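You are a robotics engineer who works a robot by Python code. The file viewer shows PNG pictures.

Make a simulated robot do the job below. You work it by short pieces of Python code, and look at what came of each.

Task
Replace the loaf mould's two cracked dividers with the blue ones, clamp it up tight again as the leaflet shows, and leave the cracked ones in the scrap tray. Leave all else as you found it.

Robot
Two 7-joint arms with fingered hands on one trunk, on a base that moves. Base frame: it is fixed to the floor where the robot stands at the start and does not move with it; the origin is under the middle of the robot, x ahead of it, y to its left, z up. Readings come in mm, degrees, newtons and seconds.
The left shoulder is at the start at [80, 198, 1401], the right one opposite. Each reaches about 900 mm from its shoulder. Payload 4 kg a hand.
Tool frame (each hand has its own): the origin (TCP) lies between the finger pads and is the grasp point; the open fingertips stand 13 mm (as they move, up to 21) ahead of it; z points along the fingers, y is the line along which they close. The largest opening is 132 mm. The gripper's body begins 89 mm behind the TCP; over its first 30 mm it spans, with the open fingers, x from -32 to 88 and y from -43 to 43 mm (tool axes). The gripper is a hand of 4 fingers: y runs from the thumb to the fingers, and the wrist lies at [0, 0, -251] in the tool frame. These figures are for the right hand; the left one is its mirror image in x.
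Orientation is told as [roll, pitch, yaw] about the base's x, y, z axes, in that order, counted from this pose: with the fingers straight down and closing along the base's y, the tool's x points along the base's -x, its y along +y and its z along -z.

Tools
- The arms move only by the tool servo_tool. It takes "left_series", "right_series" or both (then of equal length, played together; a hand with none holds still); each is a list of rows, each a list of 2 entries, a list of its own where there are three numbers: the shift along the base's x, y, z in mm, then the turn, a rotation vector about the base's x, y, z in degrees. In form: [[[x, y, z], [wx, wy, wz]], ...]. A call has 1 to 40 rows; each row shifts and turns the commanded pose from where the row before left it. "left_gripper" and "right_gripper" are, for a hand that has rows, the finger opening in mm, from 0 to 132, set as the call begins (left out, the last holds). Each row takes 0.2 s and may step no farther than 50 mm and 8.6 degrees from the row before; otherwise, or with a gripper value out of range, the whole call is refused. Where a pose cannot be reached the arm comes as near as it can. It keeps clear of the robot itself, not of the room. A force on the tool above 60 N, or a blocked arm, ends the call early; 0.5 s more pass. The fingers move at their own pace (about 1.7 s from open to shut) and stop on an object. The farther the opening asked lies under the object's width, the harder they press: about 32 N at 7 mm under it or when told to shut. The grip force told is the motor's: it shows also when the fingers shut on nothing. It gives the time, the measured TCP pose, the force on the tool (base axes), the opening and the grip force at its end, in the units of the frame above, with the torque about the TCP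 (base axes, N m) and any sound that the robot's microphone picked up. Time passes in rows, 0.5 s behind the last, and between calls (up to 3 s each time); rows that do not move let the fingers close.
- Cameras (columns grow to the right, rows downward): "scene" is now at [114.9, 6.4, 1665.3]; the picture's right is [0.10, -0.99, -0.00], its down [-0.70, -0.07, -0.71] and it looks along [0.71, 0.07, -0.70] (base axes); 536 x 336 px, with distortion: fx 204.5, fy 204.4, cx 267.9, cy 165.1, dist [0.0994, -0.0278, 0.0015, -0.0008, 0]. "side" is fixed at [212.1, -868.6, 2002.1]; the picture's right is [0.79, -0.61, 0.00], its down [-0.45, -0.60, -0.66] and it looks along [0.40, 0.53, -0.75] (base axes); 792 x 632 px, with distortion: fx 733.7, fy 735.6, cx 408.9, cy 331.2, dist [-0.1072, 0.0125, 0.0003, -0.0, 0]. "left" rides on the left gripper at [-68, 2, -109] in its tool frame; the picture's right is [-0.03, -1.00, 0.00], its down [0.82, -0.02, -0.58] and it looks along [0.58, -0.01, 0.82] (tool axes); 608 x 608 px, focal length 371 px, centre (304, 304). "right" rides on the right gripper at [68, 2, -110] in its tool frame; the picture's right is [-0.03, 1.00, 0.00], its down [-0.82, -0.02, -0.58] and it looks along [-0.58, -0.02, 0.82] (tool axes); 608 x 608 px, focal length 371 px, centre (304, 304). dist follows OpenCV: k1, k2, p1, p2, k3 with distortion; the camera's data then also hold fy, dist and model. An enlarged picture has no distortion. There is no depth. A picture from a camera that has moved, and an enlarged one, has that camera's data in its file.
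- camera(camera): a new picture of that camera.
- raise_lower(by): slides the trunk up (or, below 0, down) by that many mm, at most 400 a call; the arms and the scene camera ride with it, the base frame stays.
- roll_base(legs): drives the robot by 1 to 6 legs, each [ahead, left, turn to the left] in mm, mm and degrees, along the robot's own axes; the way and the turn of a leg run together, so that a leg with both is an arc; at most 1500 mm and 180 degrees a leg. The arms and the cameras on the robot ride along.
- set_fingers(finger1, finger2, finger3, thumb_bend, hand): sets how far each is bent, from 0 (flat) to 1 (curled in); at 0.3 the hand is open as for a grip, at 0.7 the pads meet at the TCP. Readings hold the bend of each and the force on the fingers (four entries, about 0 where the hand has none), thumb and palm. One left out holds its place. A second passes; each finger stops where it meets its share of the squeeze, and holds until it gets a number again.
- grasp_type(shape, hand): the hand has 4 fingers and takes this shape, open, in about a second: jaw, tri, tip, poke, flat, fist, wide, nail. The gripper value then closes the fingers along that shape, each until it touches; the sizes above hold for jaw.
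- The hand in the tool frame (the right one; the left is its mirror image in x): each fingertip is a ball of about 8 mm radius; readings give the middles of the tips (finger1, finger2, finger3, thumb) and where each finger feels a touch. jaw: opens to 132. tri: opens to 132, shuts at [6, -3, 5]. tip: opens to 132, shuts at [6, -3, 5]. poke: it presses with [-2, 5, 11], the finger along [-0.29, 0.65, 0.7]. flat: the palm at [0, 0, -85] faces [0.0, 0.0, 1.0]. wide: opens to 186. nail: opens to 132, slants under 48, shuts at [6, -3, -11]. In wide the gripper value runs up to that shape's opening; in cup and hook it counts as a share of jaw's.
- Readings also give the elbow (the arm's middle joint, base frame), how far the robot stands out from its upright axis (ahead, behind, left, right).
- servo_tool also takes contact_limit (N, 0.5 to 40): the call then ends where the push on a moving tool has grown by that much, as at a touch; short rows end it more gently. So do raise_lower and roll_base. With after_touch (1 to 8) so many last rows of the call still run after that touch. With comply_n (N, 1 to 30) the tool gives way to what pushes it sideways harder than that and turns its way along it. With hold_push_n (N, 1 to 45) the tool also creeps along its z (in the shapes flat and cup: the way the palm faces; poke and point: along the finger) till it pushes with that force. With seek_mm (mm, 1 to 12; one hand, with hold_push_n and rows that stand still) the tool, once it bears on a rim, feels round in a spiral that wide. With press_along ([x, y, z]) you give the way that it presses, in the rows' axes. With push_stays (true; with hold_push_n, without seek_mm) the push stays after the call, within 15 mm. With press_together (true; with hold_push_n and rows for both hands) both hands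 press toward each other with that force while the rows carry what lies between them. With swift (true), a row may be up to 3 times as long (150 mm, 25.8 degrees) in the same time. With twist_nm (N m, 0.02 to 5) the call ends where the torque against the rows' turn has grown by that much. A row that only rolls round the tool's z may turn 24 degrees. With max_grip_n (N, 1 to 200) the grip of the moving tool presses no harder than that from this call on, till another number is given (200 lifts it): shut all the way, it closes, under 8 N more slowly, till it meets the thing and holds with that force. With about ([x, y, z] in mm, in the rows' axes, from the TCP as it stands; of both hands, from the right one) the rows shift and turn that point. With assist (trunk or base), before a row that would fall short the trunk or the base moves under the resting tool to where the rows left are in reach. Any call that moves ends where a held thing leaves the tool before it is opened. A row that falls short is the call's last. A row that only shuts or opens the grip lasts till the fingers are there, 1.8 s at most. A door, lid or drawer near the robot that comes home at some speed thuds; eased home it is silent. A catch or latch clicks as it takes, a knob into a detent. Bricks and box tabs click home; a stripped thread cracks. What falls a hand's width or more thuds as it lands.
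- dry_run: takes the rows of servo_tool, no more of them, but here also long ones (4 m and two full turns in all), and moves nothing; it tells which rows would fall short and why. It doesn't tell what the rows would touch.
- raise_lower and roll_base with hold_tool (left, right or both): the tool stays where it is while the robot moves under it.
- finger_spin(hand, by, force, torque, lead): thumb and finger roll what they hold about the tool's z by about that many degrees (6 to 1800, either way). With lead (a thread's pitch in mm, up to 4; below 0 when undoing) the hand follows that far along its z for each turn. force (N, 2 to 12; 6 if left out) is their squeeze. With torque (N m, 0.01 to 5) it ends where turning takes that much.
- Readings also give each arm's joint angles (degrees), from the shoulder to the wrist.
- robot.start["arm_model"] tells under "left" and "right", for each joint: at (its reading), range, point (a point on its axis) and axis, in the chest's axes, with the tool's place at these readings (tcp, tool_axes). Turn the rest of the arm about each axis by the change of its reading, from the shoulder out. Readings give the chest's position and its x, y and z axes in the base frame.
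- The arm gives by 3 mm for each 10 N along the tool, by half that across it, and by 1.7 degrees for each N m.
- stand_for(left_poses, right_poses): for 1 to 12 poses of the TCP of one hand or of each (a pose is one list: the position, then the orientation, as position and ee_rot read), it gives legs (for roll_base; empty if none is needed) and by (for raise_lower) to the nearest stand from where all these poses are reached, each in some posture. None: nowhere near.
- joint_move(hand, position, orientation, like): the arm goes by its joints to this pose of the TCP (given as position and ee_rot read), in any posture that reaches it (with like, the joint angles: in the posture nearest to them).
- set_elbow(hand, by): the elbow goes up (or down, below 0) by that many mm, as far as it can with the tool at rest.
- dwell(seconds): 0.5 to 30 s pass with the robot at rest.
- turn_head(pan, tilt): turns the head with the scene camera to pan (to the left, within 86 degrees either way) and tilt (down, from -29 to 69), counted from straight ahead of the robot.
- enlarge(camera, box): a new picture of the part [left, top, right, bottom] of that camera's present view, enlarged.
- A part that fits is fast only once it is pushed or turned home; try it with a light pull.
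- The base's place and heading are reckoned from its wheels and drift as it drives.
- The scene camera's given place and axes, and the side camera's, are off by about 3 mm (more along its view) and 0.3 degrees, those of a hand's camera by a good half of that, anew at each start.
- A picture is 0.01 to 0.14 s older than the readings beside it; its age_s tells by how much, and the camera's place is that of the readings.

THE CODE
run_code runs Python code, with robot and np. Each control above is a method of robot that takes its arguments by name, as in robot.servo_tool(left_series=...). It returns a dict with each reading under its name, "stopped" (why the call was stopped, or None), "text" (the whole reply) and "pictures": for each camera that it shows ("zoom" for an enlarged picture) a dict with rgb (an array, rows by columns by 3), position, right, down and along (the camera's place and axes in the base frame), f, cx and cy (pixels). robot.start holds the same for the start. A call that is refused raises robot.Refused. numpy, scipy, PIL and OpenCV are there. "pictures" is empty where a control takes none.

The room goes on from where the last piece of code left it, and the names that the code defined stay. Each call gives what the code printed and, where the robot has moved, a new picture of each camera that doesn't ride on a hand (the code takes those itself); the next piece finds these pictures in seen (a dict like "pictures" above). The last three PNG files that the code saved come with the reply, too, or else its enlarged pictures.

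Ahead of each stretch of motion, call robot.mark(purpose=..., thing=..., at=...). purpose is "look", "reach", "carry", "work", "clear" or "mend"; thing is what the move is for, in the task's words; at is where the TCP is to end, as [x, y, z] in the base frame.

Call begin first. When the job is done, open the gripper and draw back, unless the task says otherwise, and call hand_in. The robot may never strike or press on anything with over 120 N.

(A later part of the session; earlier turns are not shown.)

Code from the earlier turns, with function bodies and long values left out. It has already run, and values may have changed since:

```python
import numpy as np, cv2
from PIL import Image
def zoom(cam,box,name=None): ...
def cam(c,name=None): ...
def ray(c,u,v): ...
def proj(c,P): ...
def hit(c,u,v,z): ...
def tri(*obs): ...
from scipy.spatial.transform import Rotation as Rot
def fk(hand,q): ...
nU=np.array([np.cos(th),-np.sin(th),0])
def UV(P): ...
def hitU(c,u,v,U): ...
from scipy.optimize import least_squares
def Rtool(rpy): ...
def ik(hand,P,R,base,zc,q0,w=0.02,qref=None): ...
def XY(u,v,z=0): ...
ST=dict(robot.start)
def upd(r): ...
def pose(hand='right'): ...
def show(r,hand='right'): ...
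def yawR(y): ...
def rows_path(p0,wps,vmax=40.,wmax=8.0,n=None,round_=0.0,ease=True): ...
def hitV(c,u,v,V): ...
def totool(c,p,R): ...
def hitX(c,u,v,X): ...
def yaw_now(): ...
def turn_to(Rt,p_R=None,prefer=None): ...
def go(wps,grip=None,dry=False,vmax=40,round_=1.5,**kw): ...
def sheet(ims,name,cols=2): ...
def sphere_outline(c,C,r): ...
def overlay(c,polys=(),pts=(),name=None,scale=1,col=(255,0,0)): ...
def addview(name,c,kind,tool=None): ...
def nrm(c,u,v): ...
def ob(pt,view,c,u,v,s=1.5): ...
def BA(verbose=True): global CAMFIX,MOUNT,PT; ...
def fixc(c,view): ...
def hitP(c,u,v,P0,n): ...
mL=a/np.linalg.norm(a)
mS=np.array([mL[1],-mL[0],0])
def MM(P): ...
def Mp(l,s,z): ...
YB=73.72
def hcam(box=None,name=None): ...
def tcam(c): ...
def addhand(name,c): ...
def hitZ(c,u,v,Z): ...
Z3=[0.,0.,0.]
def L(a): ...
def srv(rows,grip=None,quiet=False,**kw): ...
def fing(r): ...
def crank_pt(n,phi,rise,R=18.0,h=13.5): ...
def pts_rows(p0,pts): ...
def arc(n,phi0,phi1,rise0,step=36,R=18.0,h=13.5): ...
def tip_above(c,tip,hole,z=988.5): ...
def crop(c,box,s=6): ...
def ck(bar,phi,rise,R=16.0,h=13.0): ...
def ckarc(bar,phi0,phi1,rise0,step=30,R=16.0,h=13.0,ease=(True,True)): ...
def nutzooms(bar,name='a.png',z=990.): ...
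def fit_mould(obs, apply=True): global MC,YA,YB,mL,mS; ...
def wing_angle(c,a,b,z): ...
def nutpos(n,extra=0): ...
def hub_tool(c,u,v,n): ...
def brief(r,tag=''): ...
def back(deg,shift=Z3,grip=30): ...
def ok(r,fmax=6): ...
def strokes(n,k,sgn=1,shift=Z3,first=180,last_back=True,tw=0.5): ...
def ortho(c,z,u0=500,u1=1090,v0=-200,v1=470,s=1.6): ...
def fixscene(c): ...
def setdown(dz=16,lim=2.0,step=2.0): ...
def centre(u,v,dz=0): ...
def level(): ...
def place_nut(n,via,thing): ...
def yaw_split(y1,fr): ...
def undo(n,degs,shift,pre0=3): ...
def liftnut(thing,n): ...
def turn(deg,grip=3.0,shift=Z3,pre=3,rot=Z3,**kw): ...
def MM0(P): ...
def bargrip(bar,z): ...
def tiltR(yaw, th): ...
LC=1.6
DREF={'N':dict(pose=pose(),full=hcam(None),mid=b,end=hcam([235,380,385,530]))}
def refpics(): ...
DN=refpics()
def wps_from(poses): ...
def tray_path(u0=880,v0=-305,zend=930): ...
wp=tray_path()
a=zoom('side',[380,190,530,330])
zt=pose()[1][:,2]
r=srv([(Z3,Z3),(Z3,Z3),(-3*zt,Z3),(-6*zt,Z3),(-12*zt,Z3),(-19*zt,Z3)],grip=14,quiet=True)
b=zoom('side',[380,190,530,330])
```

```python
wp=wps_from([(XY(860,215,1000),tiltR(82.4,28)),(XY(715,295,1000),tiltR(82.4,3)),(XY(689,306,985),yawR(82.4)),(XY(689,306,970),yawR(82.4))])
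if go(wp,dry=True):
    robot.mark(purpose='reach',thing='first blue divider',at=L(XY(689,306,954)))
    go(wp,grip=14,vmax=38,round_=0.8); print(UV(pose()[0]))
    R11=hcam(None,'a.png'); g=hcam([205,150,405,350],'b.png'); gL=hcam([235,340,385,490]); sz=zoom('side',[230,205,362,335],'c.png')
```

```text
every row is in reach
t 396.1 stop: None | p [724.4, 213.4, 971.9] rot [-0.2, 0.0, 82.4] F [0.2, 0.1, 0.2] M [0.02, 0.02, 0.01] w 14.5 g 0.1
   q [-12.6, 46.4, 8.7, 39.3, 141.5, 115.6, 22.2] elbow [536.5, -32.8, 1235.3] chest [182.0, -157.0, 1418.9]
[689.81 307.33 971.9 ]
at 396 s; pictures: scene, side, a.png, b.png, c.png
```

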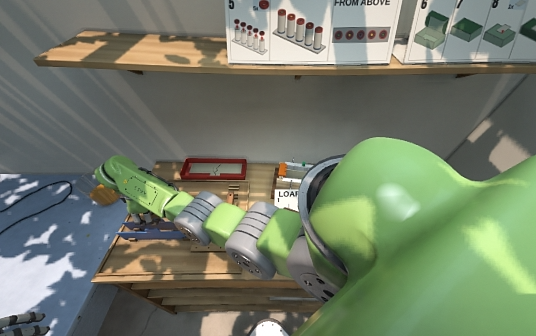

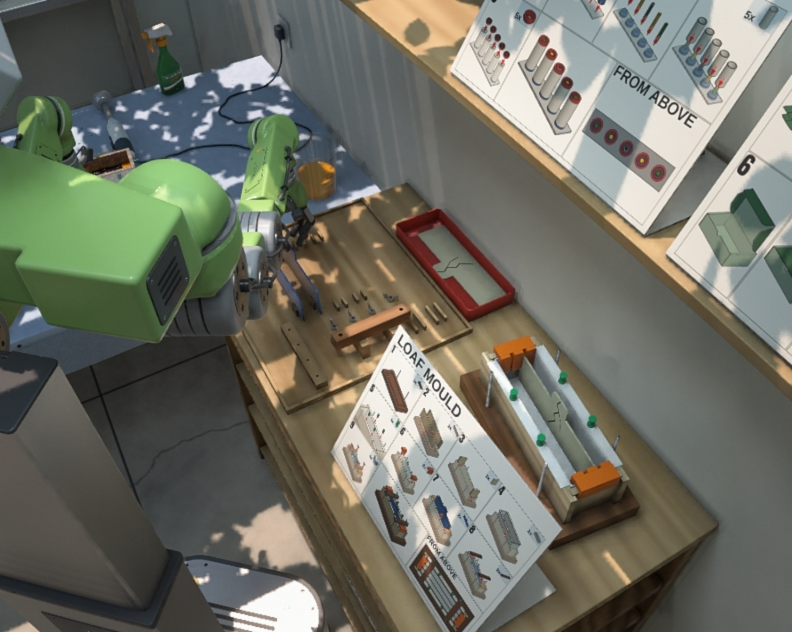

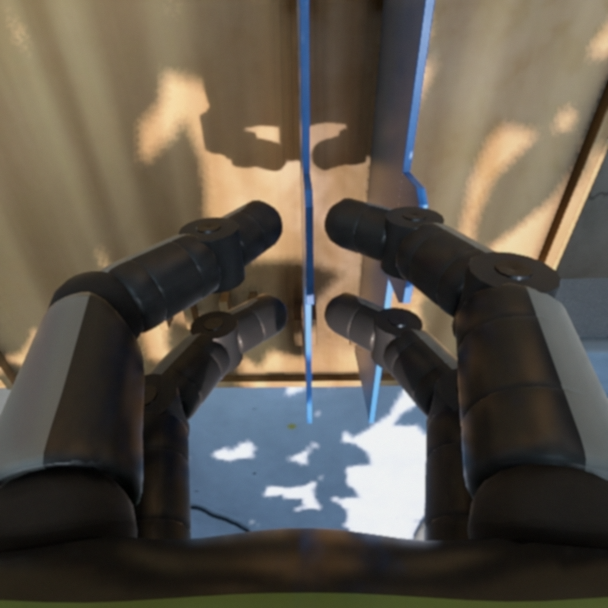

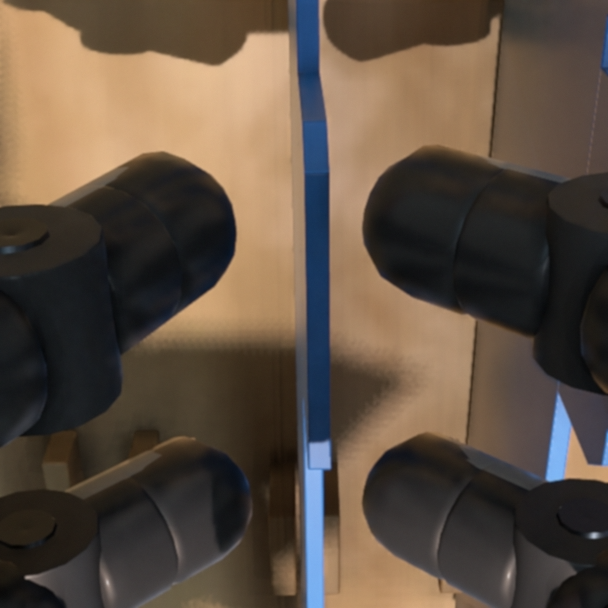

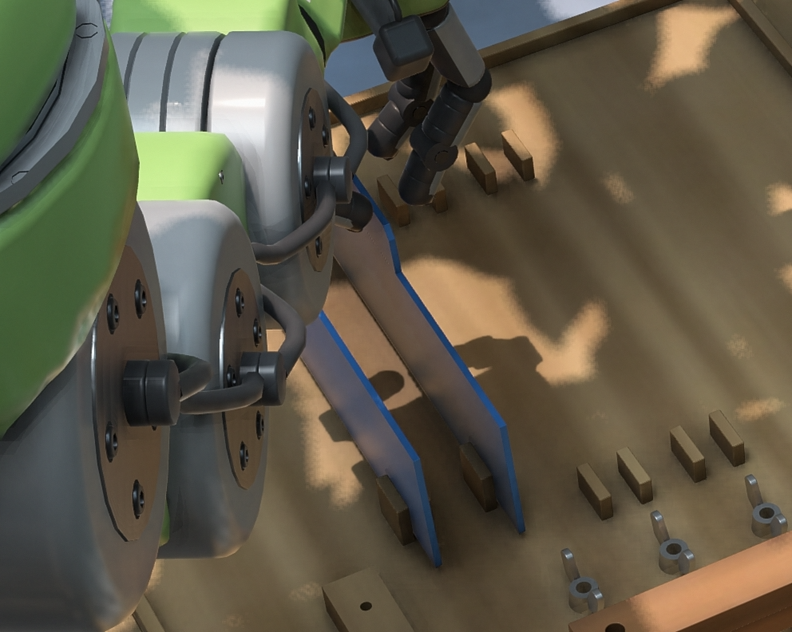

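```python
def tab_fit(g,pa,pb):
    T=tcam(g); zs=np.linspace(-5,30,351)
    ln=[hitZ(T,*pa,z)[0]-hitZ(T,*pb,z)[0] for z in zs]; z=float(np.interp(41.08,ln,zs))
    return hitZ(T,*pa,z),hitZ(T,*pb,z)
a,b=tab_fit(g,(317,171),(320,468)); print(a,b)
T=tcam(R11); print('line',hitZ(T,305,2,a[2]+25),hitZ(T,310.5,423,a[2]+25))
R=pose()[1]
d=R@np.array([a[0]-20.2,(a[1]+b[1])/2-.2,a[2]-0.3])
r=srv([(d*[.7,.7,.2],level()),(d*[.3,.3,.3],Z3),(d*[0,0,.3],Z3),(d*[0,0,.2],Z3)],contact_limit=3,quiet=True); brief(r)
p1=hcam([205,150,405,350])
r=srv([(Z3,Z3)]*4,grip=0,max_grip_n=16,quiet=True); brief(r); fing(r); print(r['right_mean force'],UV(pose()[0]))
p2=hcam([205,150,405,350]); p3=hcam([235,330,385,480])
sheet([p1['rgb'],p2['rgb'],DREF['N']['mid']['rgb'],p3['rgb']],'a.png')
```

```text
[19.87  2.16 15.69] [-21.21   1.85  15.69]
line [76.    2.03 40.69] [-131.48    0.54   40.69]
 t 397.2 stop None [ 593.24 -301.82  956.1 ] yaw 82.5 F [0.4, -0.7, 0.5] Mz 0.0 w 14.5 ff [0.0, 0.0, 0.0, 0.0] y [15.5, 15.7, -14.9, -13.9] []
 t 399.0 stop None [ 594.96 -301.28  954.9 ] yaw 82.4 F [1.0, 0.2, -0.4] Mz -0.02 w 0.1 ff [13.8, 13.9, 14.1, 13.7] y [6.9, 7.5, -6.6, -6.2] []
   ff [13.8, 13.9, 14.1, 0.0, 13.7, 0.0] tips [[17.7, 6.9, 4.3], [-18.2, 7.5, 5.3], [-18.5, -6.6, 4.8], [17.8, -6.2, 3.6]] touch [[17.6, 2.0, 4.0], [-17.6, 2.5, 4.2], [-18.2, -0.9, 5.0], [18.4, 0.0, 4.6]] []
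[-0.13, 0.02, 0.27] [687.85 307.68 954.9 ]
at 399 s; pictures: scene, side, a.png
```

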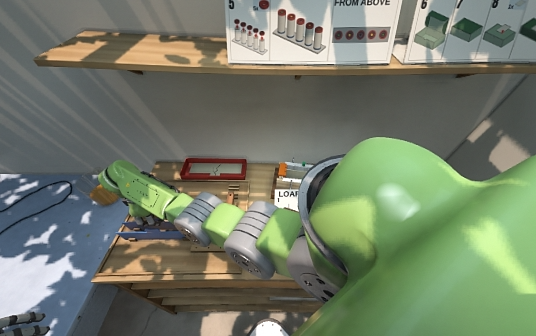

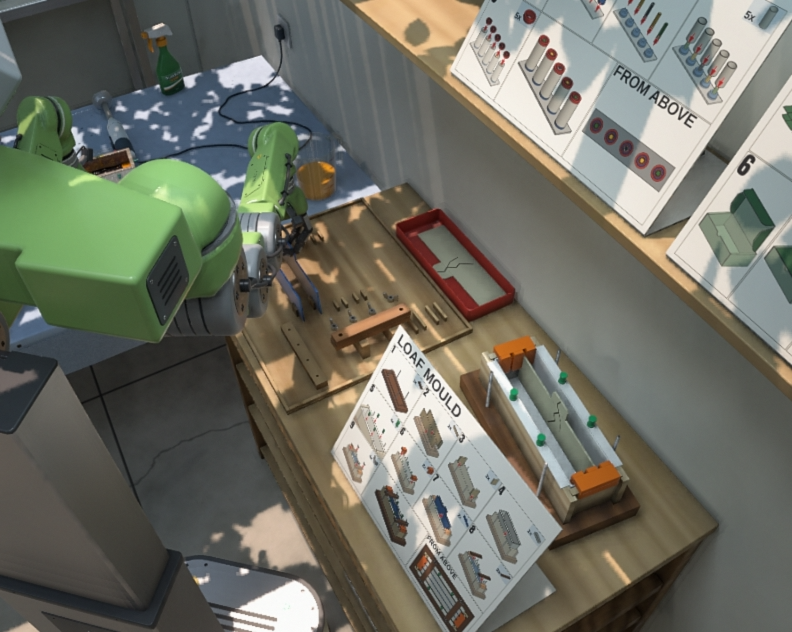

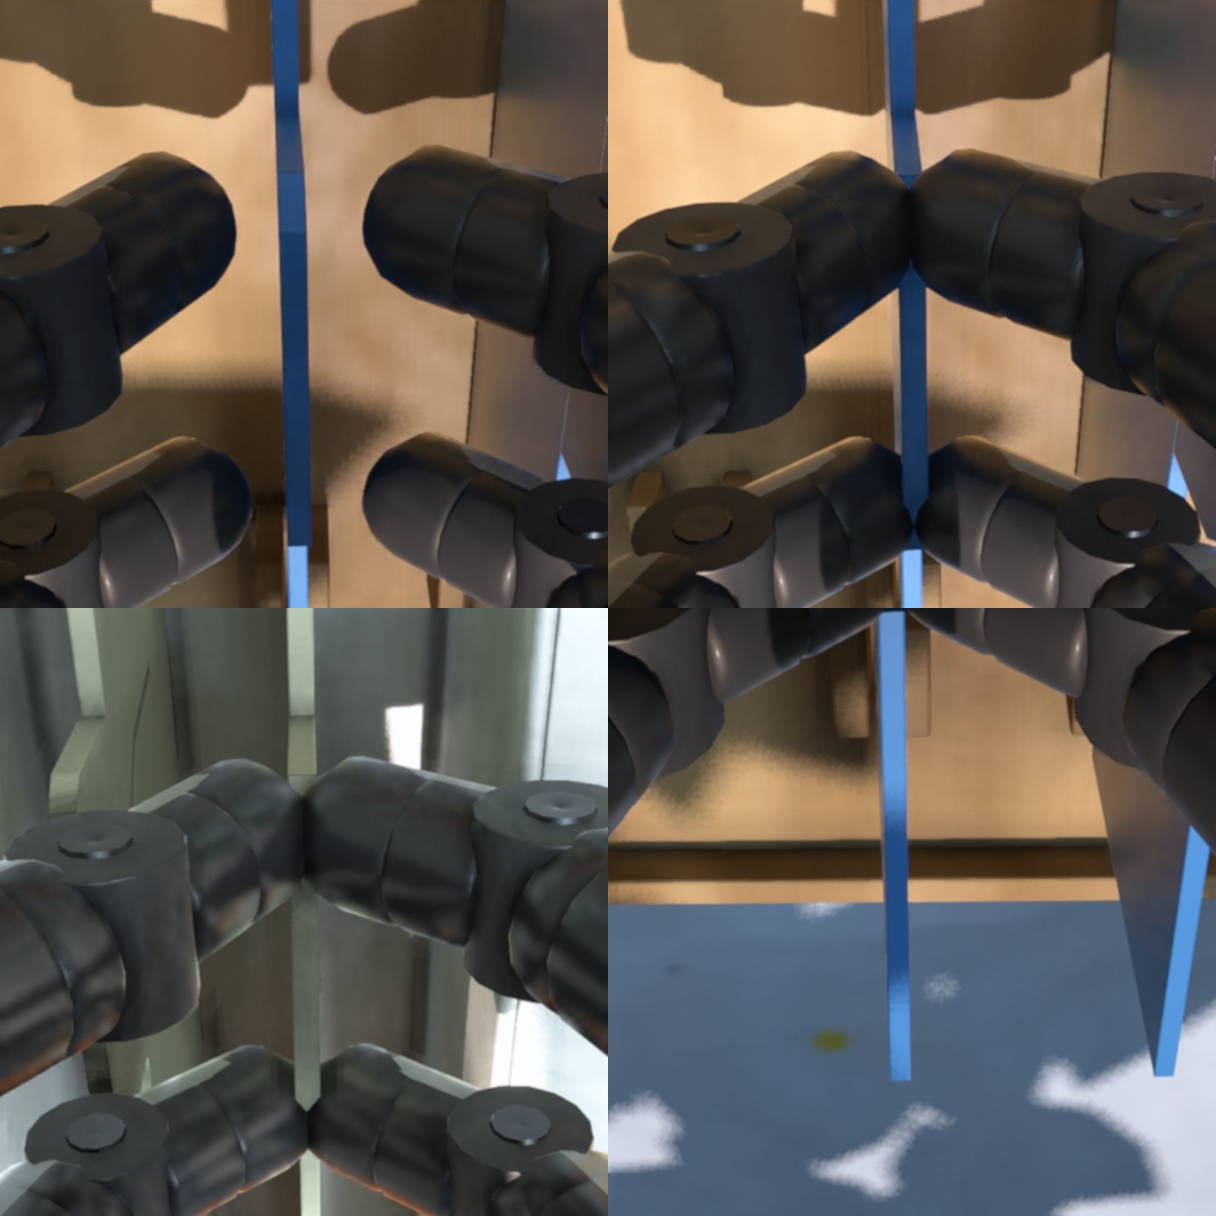

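```python
pref,Rref=DN['pose']; print(MM(pref))
robot.mark(purpose='carry',thing='first blue divider',at=L(DREF['N']['pose'][0]))
r=srv([((0,0,d),Z3) for d in (2,4,5,5,5,5)],contact_limit=5,quiet=True); brief(r)
def to_mould(tgt,u0):
    return wps_from([(XY(u0+8,295,1040),yawR(82.4)),(XY(800,140,1080),yawR(81)),(XY(860,-10,1098),yawR(78)),(XY(862,-190,1098),yawR(75.5)),(tgt+[0,0,13]+8*mL,yawR(YB)),(tgt,yawR(YB))])
tgt=Mp(-0.3,-11.2,1084)
wp=to_mould(tgt,688)
if r['stopped'] is None and go(wp,dry=True,vmax=34):
    go(wp,vmax=34,round_=0.6); print(MM(pose()[0]))
    BN=refpics()
    sheet([DN['end']['rgb'],BN['end']['rgb'],DN['top']['rgb'],BN['top']['rgb']],'a.png'); sheet([DN['sR']['rgb'],BN['sR']['rgb'],DN['sL']['rgb'],BN['sL']['rgb']],'b.png'); sheet([crop(DN['hL'],(180,80,400,300),3),crop(BN['hL'],(180,80,400,300),3)],'c.png')
```

```text
[  -0.82  -11.21 1083.8 ]
 t 401.4 stop None [ 594.14 -301.56  982.  ] yaw 82.5 F [0.1, -0.7, -0.3] Mz 0.0 w 0.1 ff [13.7, 14.0, 14.0, 13.6] y [6.9, 7.5, -6.6, -6.2] []
every row is in reach
t 406.7 stop: None | p [836.2, -441.0, 1082.8] rot [0.4, 0.2, 73.8] F [-0.5, 0.2, 0.1] M [0.02, 0.01, -0.01] w 1.4 g 15.6
   q [61.7, 11.4, 65.3, 35.4, 120.4, 147.1, -64.5] elbow [560.1, -335.6, 1254.7] chest [183.6, -159.7, 1421.6]
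[  -3.19  -11.16 1082.8 ]
at 407 s; pictures: scene, side, a.png, b.png, c.png
```

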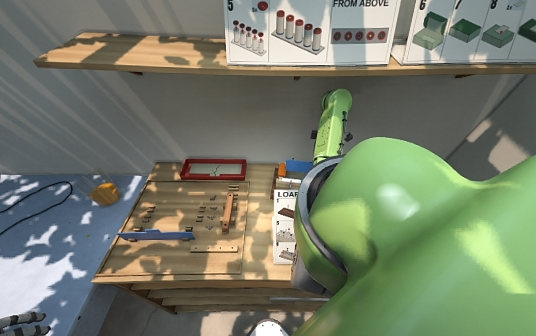

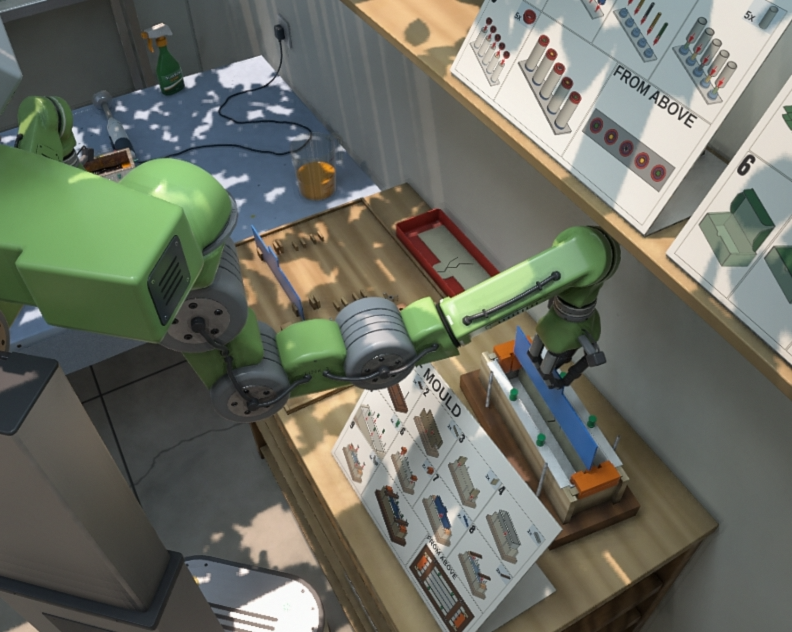

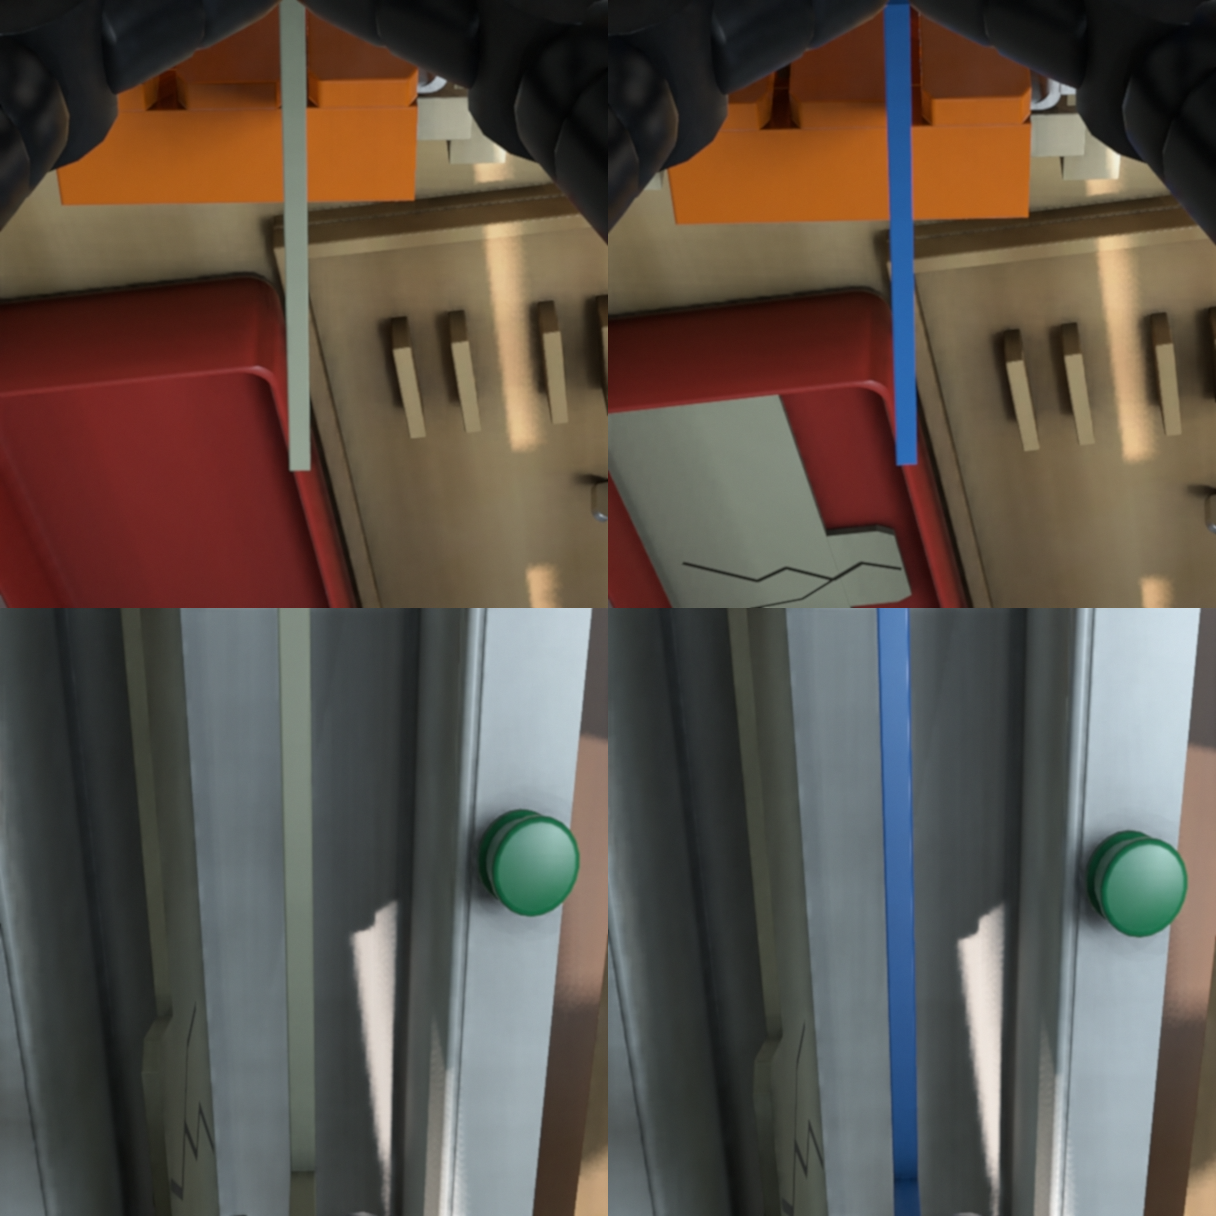

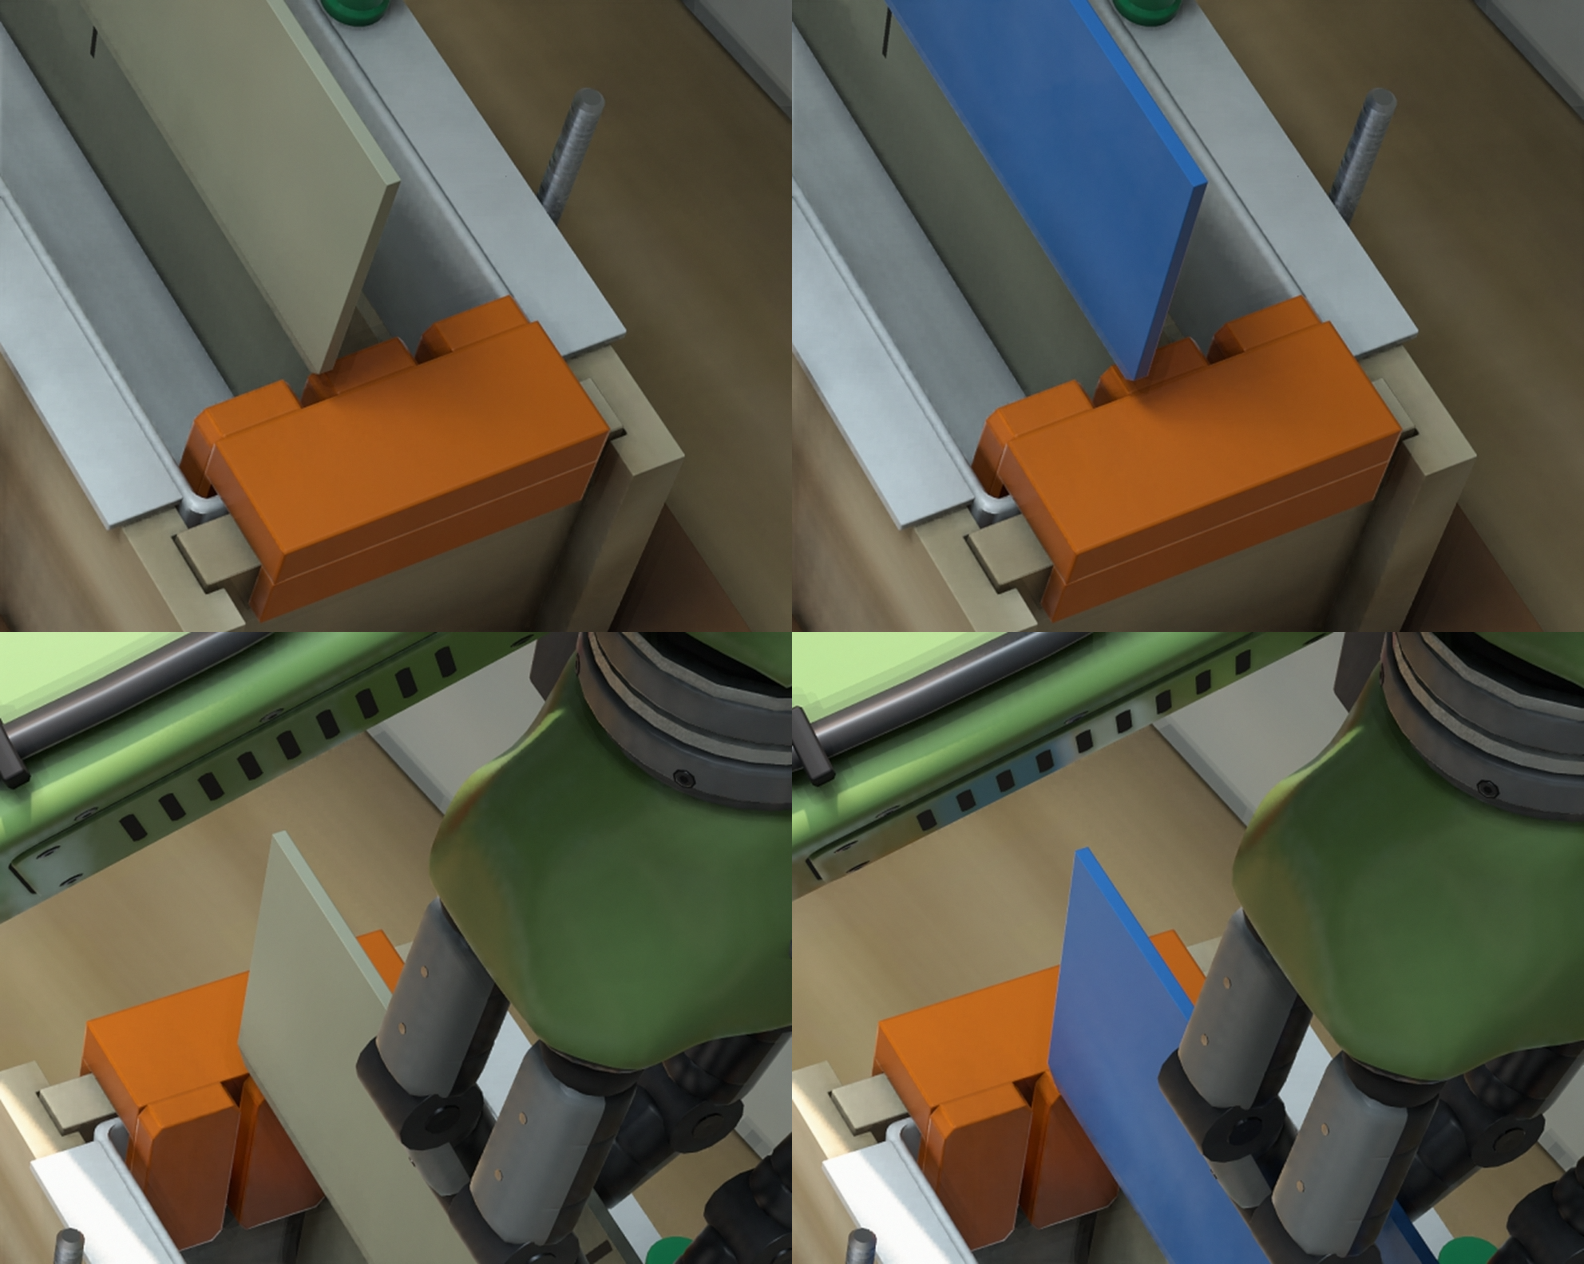

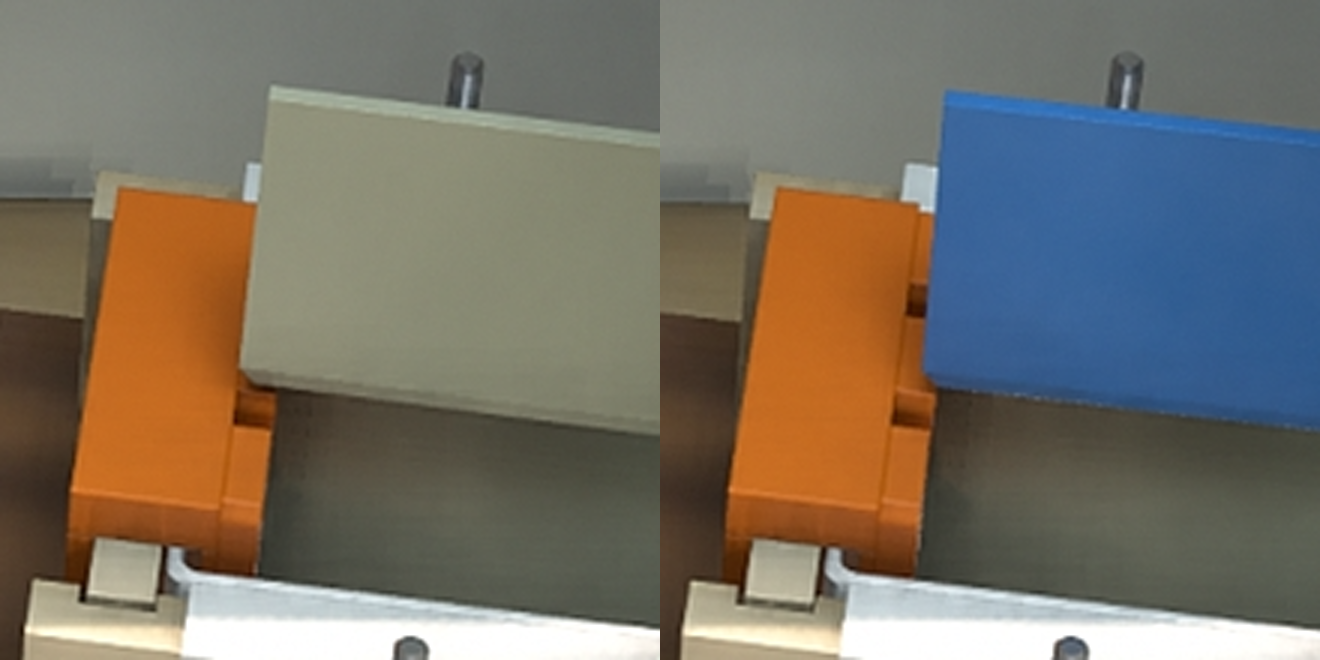

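```python
def div_fit(ref,new,obs,s0,zb=987.5,comb=None):
    # obs: (key, corner, uv_ref, uv_new); returns shift (l,s,z) at the divider's middle and turn about (l,s,z)
    corner={'TR':(-132,69),'BR':(-132,3),'TL':(132,69),'BL':(132,3),'TM':(76,69)}
    def camof(d,k):
        c=d[k]
        return fixc(c,'S') if k[0]=='s' else fixscene(c) if k[0]=='h' else c
    C0=Mp(LC,s0,zb+48); B=np.array([mL,mS,[0,0,1.]]).T
    def f(x):
        r=[]; Rr=Rot.from_rotvec(np.radians(B@x[3:])).as_matrix()
        for k,cn,a,b in obs:
            l,h=corner[cn]; P=Mp(LC+l,s0,zb+h); Q=C0+Rr@(P-C0)+B@x[:3]
            c=camof(new,k); d=(proj(c,Q)-proj(c,P))-(np.array(b,float)-a)
            r+=list(d*np.linalg.norm(P-c['position'])/c['f'])
        return np.r_[r,x*0.01]
    s=least_squares(f,np.zeros(6)); print('offset l,s,z',s.x[:3],'turn about l,s,z',s.x[3:],'res mm',np.round(s.fun[:-6],1))
    return s.x,C0,B
obs=[('sR','TR',(393,183),(408,184)),('sR','BR',(318,374),(340,379)),('sL','TL',(279,201),(290,217)),('sL','BL',(240,411),(257,436)),
     ('hL','TL',(271/3,86/3),(290/3,90/3)),('hL','BL',(240/3,370/3),(267/3,372/3))]
x,C0,B=div_fit(DN,BN,obs,-12.0)
for d in (DN,BN): print(MM(d['pose'][0]),Rot.from_matrix(d['pose'][1]@yawR(YB).T).as_rotvec()@B*57.3)
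```

```text
offset l,s,z [-3.65  1.1   0.96] turn about l,s,z [-0.51 -1.5  -0.21] res mm [ 0.1 -0.3 -0.1  0.3  0.2  0.2  0.1 -0.9  0.   0.4  0.2  0.3]
[  -0.82  -11.21 1083.8 ] [ 0.1  -0.    0.03]
[  -3.19  -11.16 1082.8 ] [ 0.4  -0.2  -0.17]
at 407 s; pictures: none, as the robot has not moved
```

```python
def correct(shift_lsz,turn_lsz,C,n=3):
    p=pose()[0]; B=np.array([mL,mS,[0,0,1.]]).T; w=B@np.array(turn_lsz,float)
    Rr=Rot.from_rotvec(np.radians(w)).as_matrix(); d=C+Rr@(p-C)+B@np.array(shift_lsz,float)-p
    r=srv([(d/n,w/n)]*n,quiet=True); brief(r); return r
correct([2.8,-1.7,-4.5],[0.5,1.15,0.2],C0)
BN2=refpics()
sheet([DN['end']['rgb'],BN2['end']['rgb']],'a.png'); sheet([DN['sR']['rgb'],BN2['sR']['rgb'],DN['sL']['rgb'],BN2['sL']['rgb']],'b.png'); sheet([crop(DN['hL'],(180,80,400,300),3),crop(BN2['hL'],(180,80,400,300),3)],'c.png')
```

```text
t 408.2 stop None [   0.04  -12.92 1077.9 ] yaw 73.8 F [0.2, -0.1, -0.5] Mz 0.02 w 1.4 ff [14.3, 13.9, 13.9, 14.2] y [6.9, 7.5, -6.6, -6.2] []
at 408 s; pictures: scene, side, a.png, b.png, c.png
```

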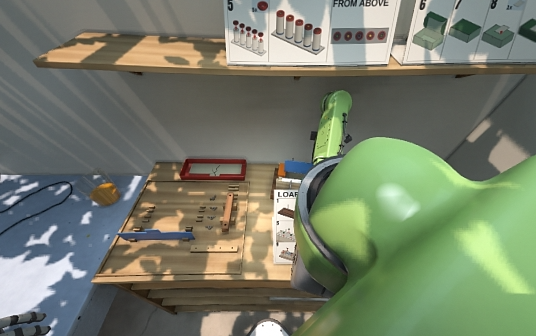

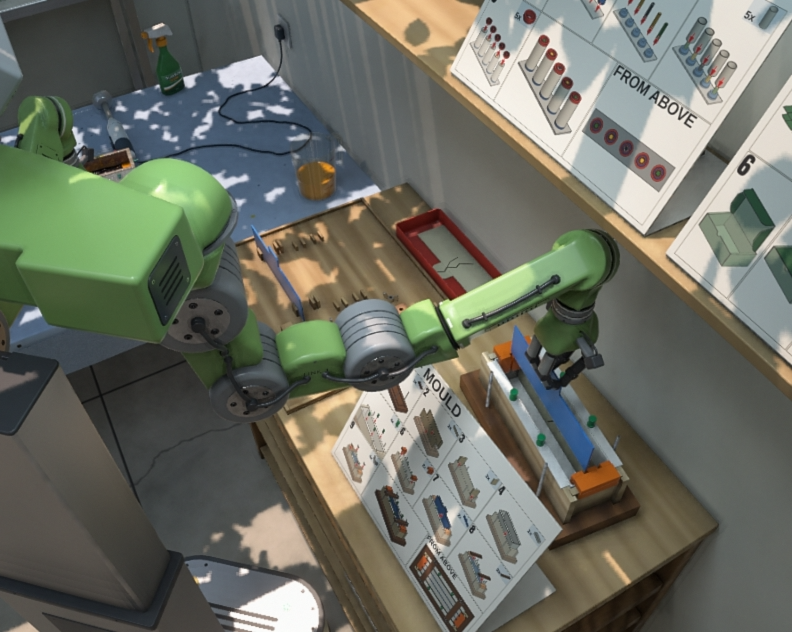

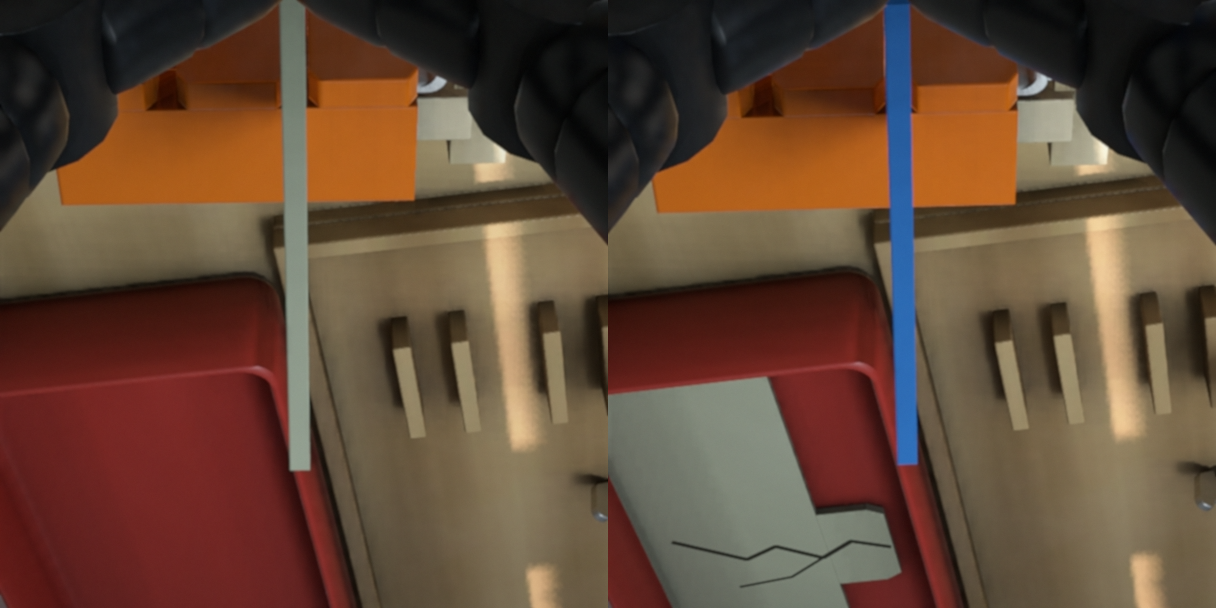

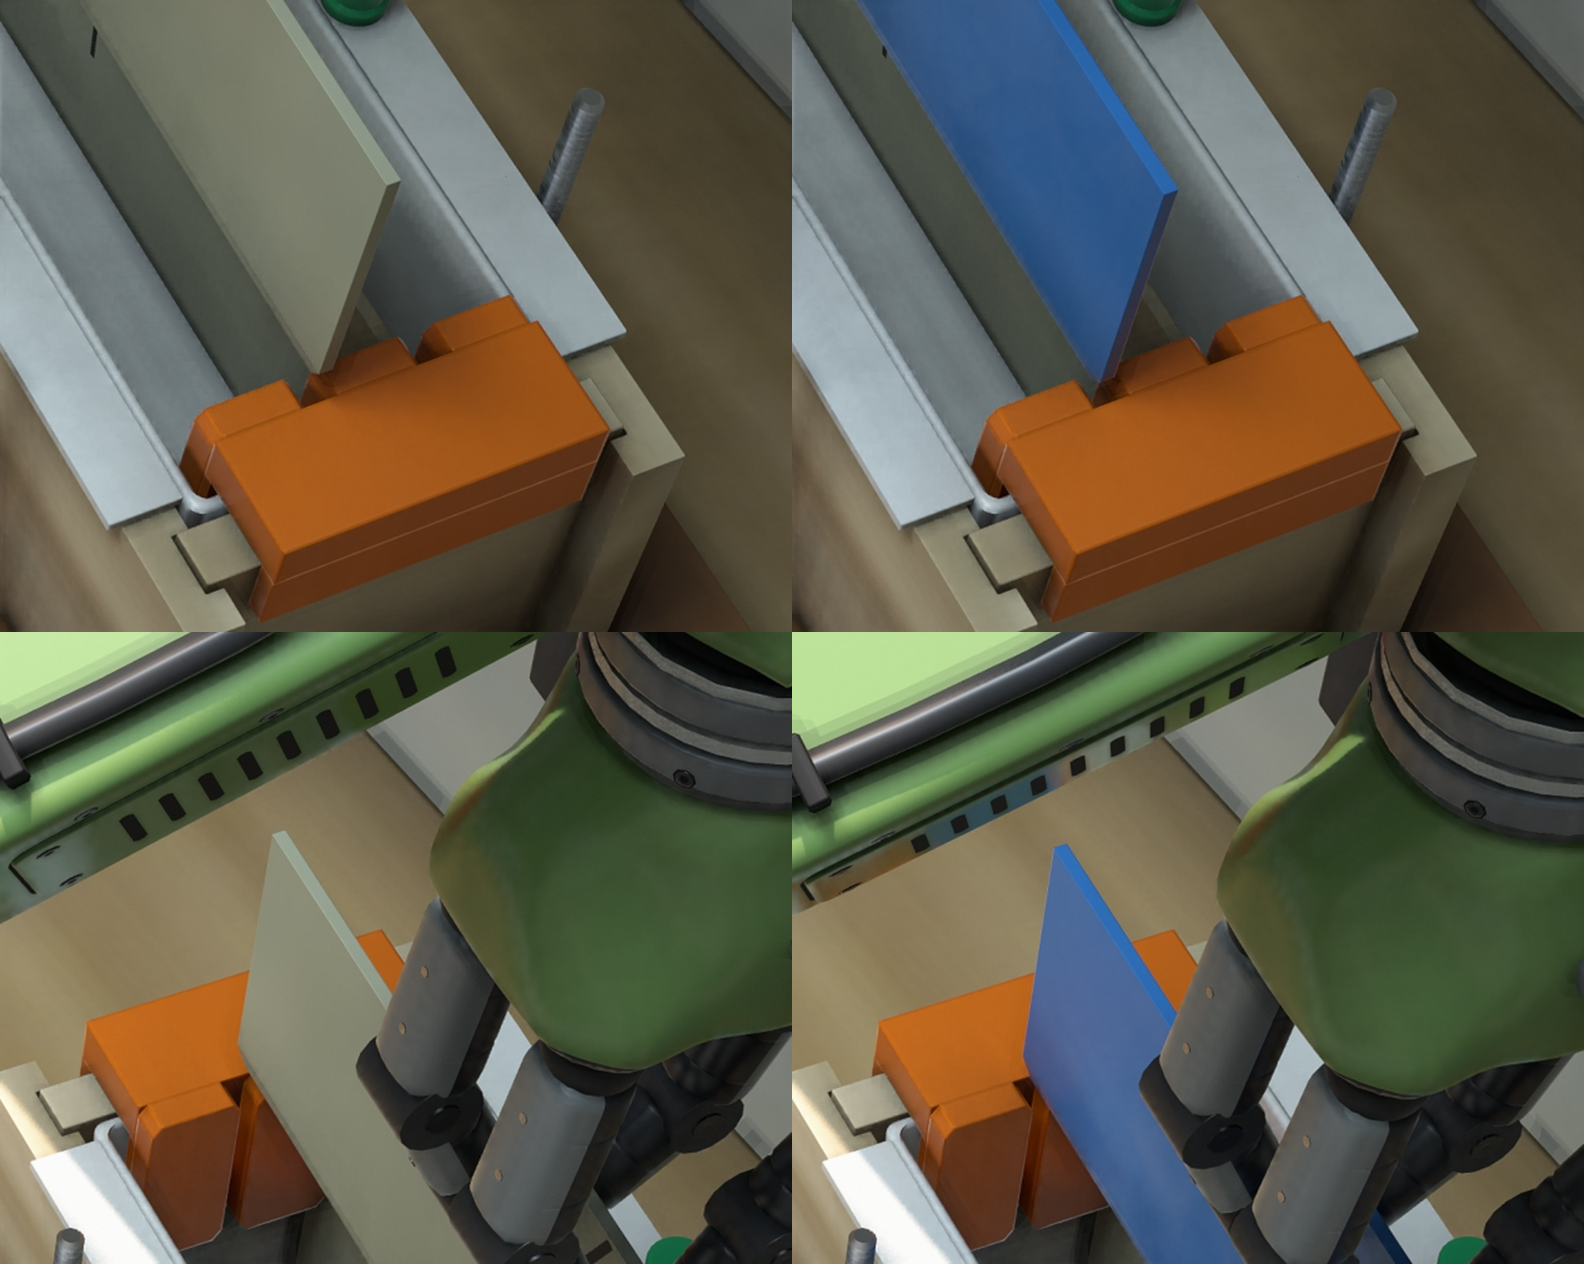

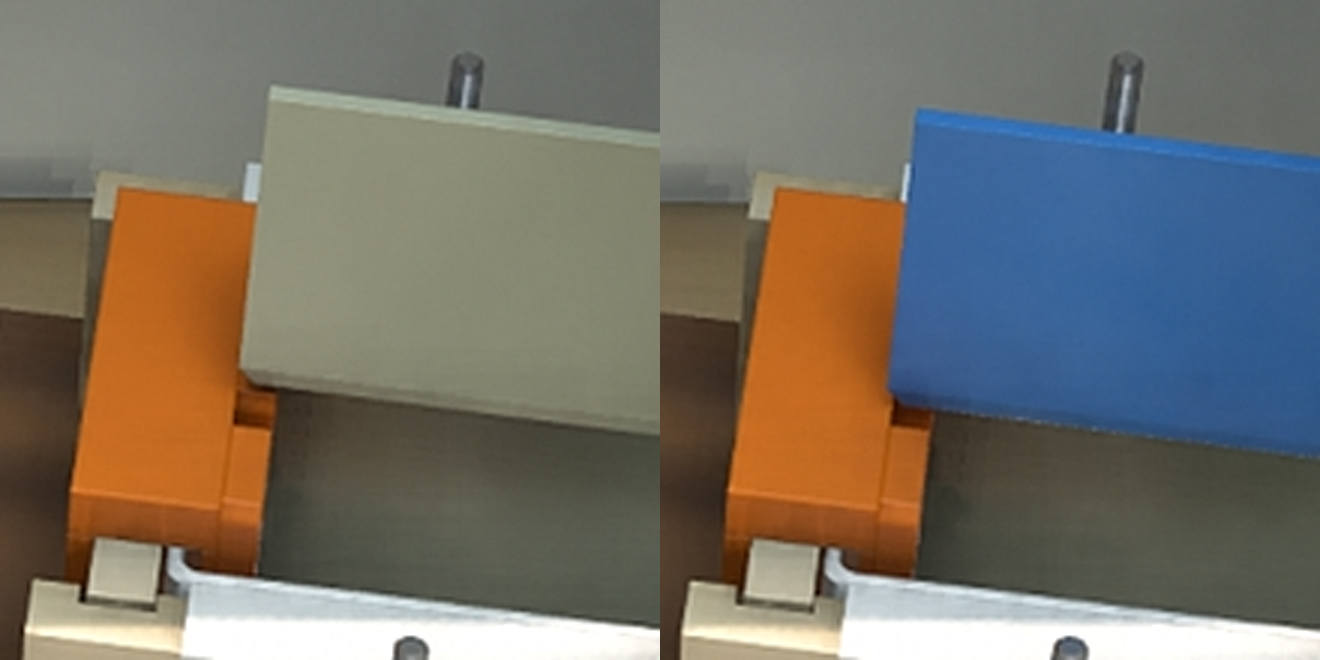

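```python
rows=[(-1.2*mL+.5*mS+np.array([0,0,-1]),Z3),((0,0,-2),Z3),((0,0,-3),Z3),((0,0,-3),Z3),((0,0,-4),Z3)]+[((0,0,-5),Z3)]*13+[((0,0,-2.5),Z3)]*5
r=srv(rows,contact_limit=4,quiet=True); brief(r); print(r['right_ee_rot'])
a=hcam(None); b=hcam([235,380,385,530]); sheet([DREF['N']['end']['rgb'],b['rgb'],DREF['N']['full']['rgb'],a['rgb']],'a.png')
sz=zoom('side',[470,325,650,530],'b.png')
```

```text
t 413.1 stop None [ -0.27 -11.48 989.5 ] yaw 73.8 F [-0.1, 0.5, 3.2] Mz -0.04 w 1.4 ff [14.8, 13.9, 14.2, 14.7] y [6.9, 7.5, -6.6, -6.2] []
[0.5, -0.8, 73.8]
at 413 s; pictures: scene, side, a.png, b.png
```

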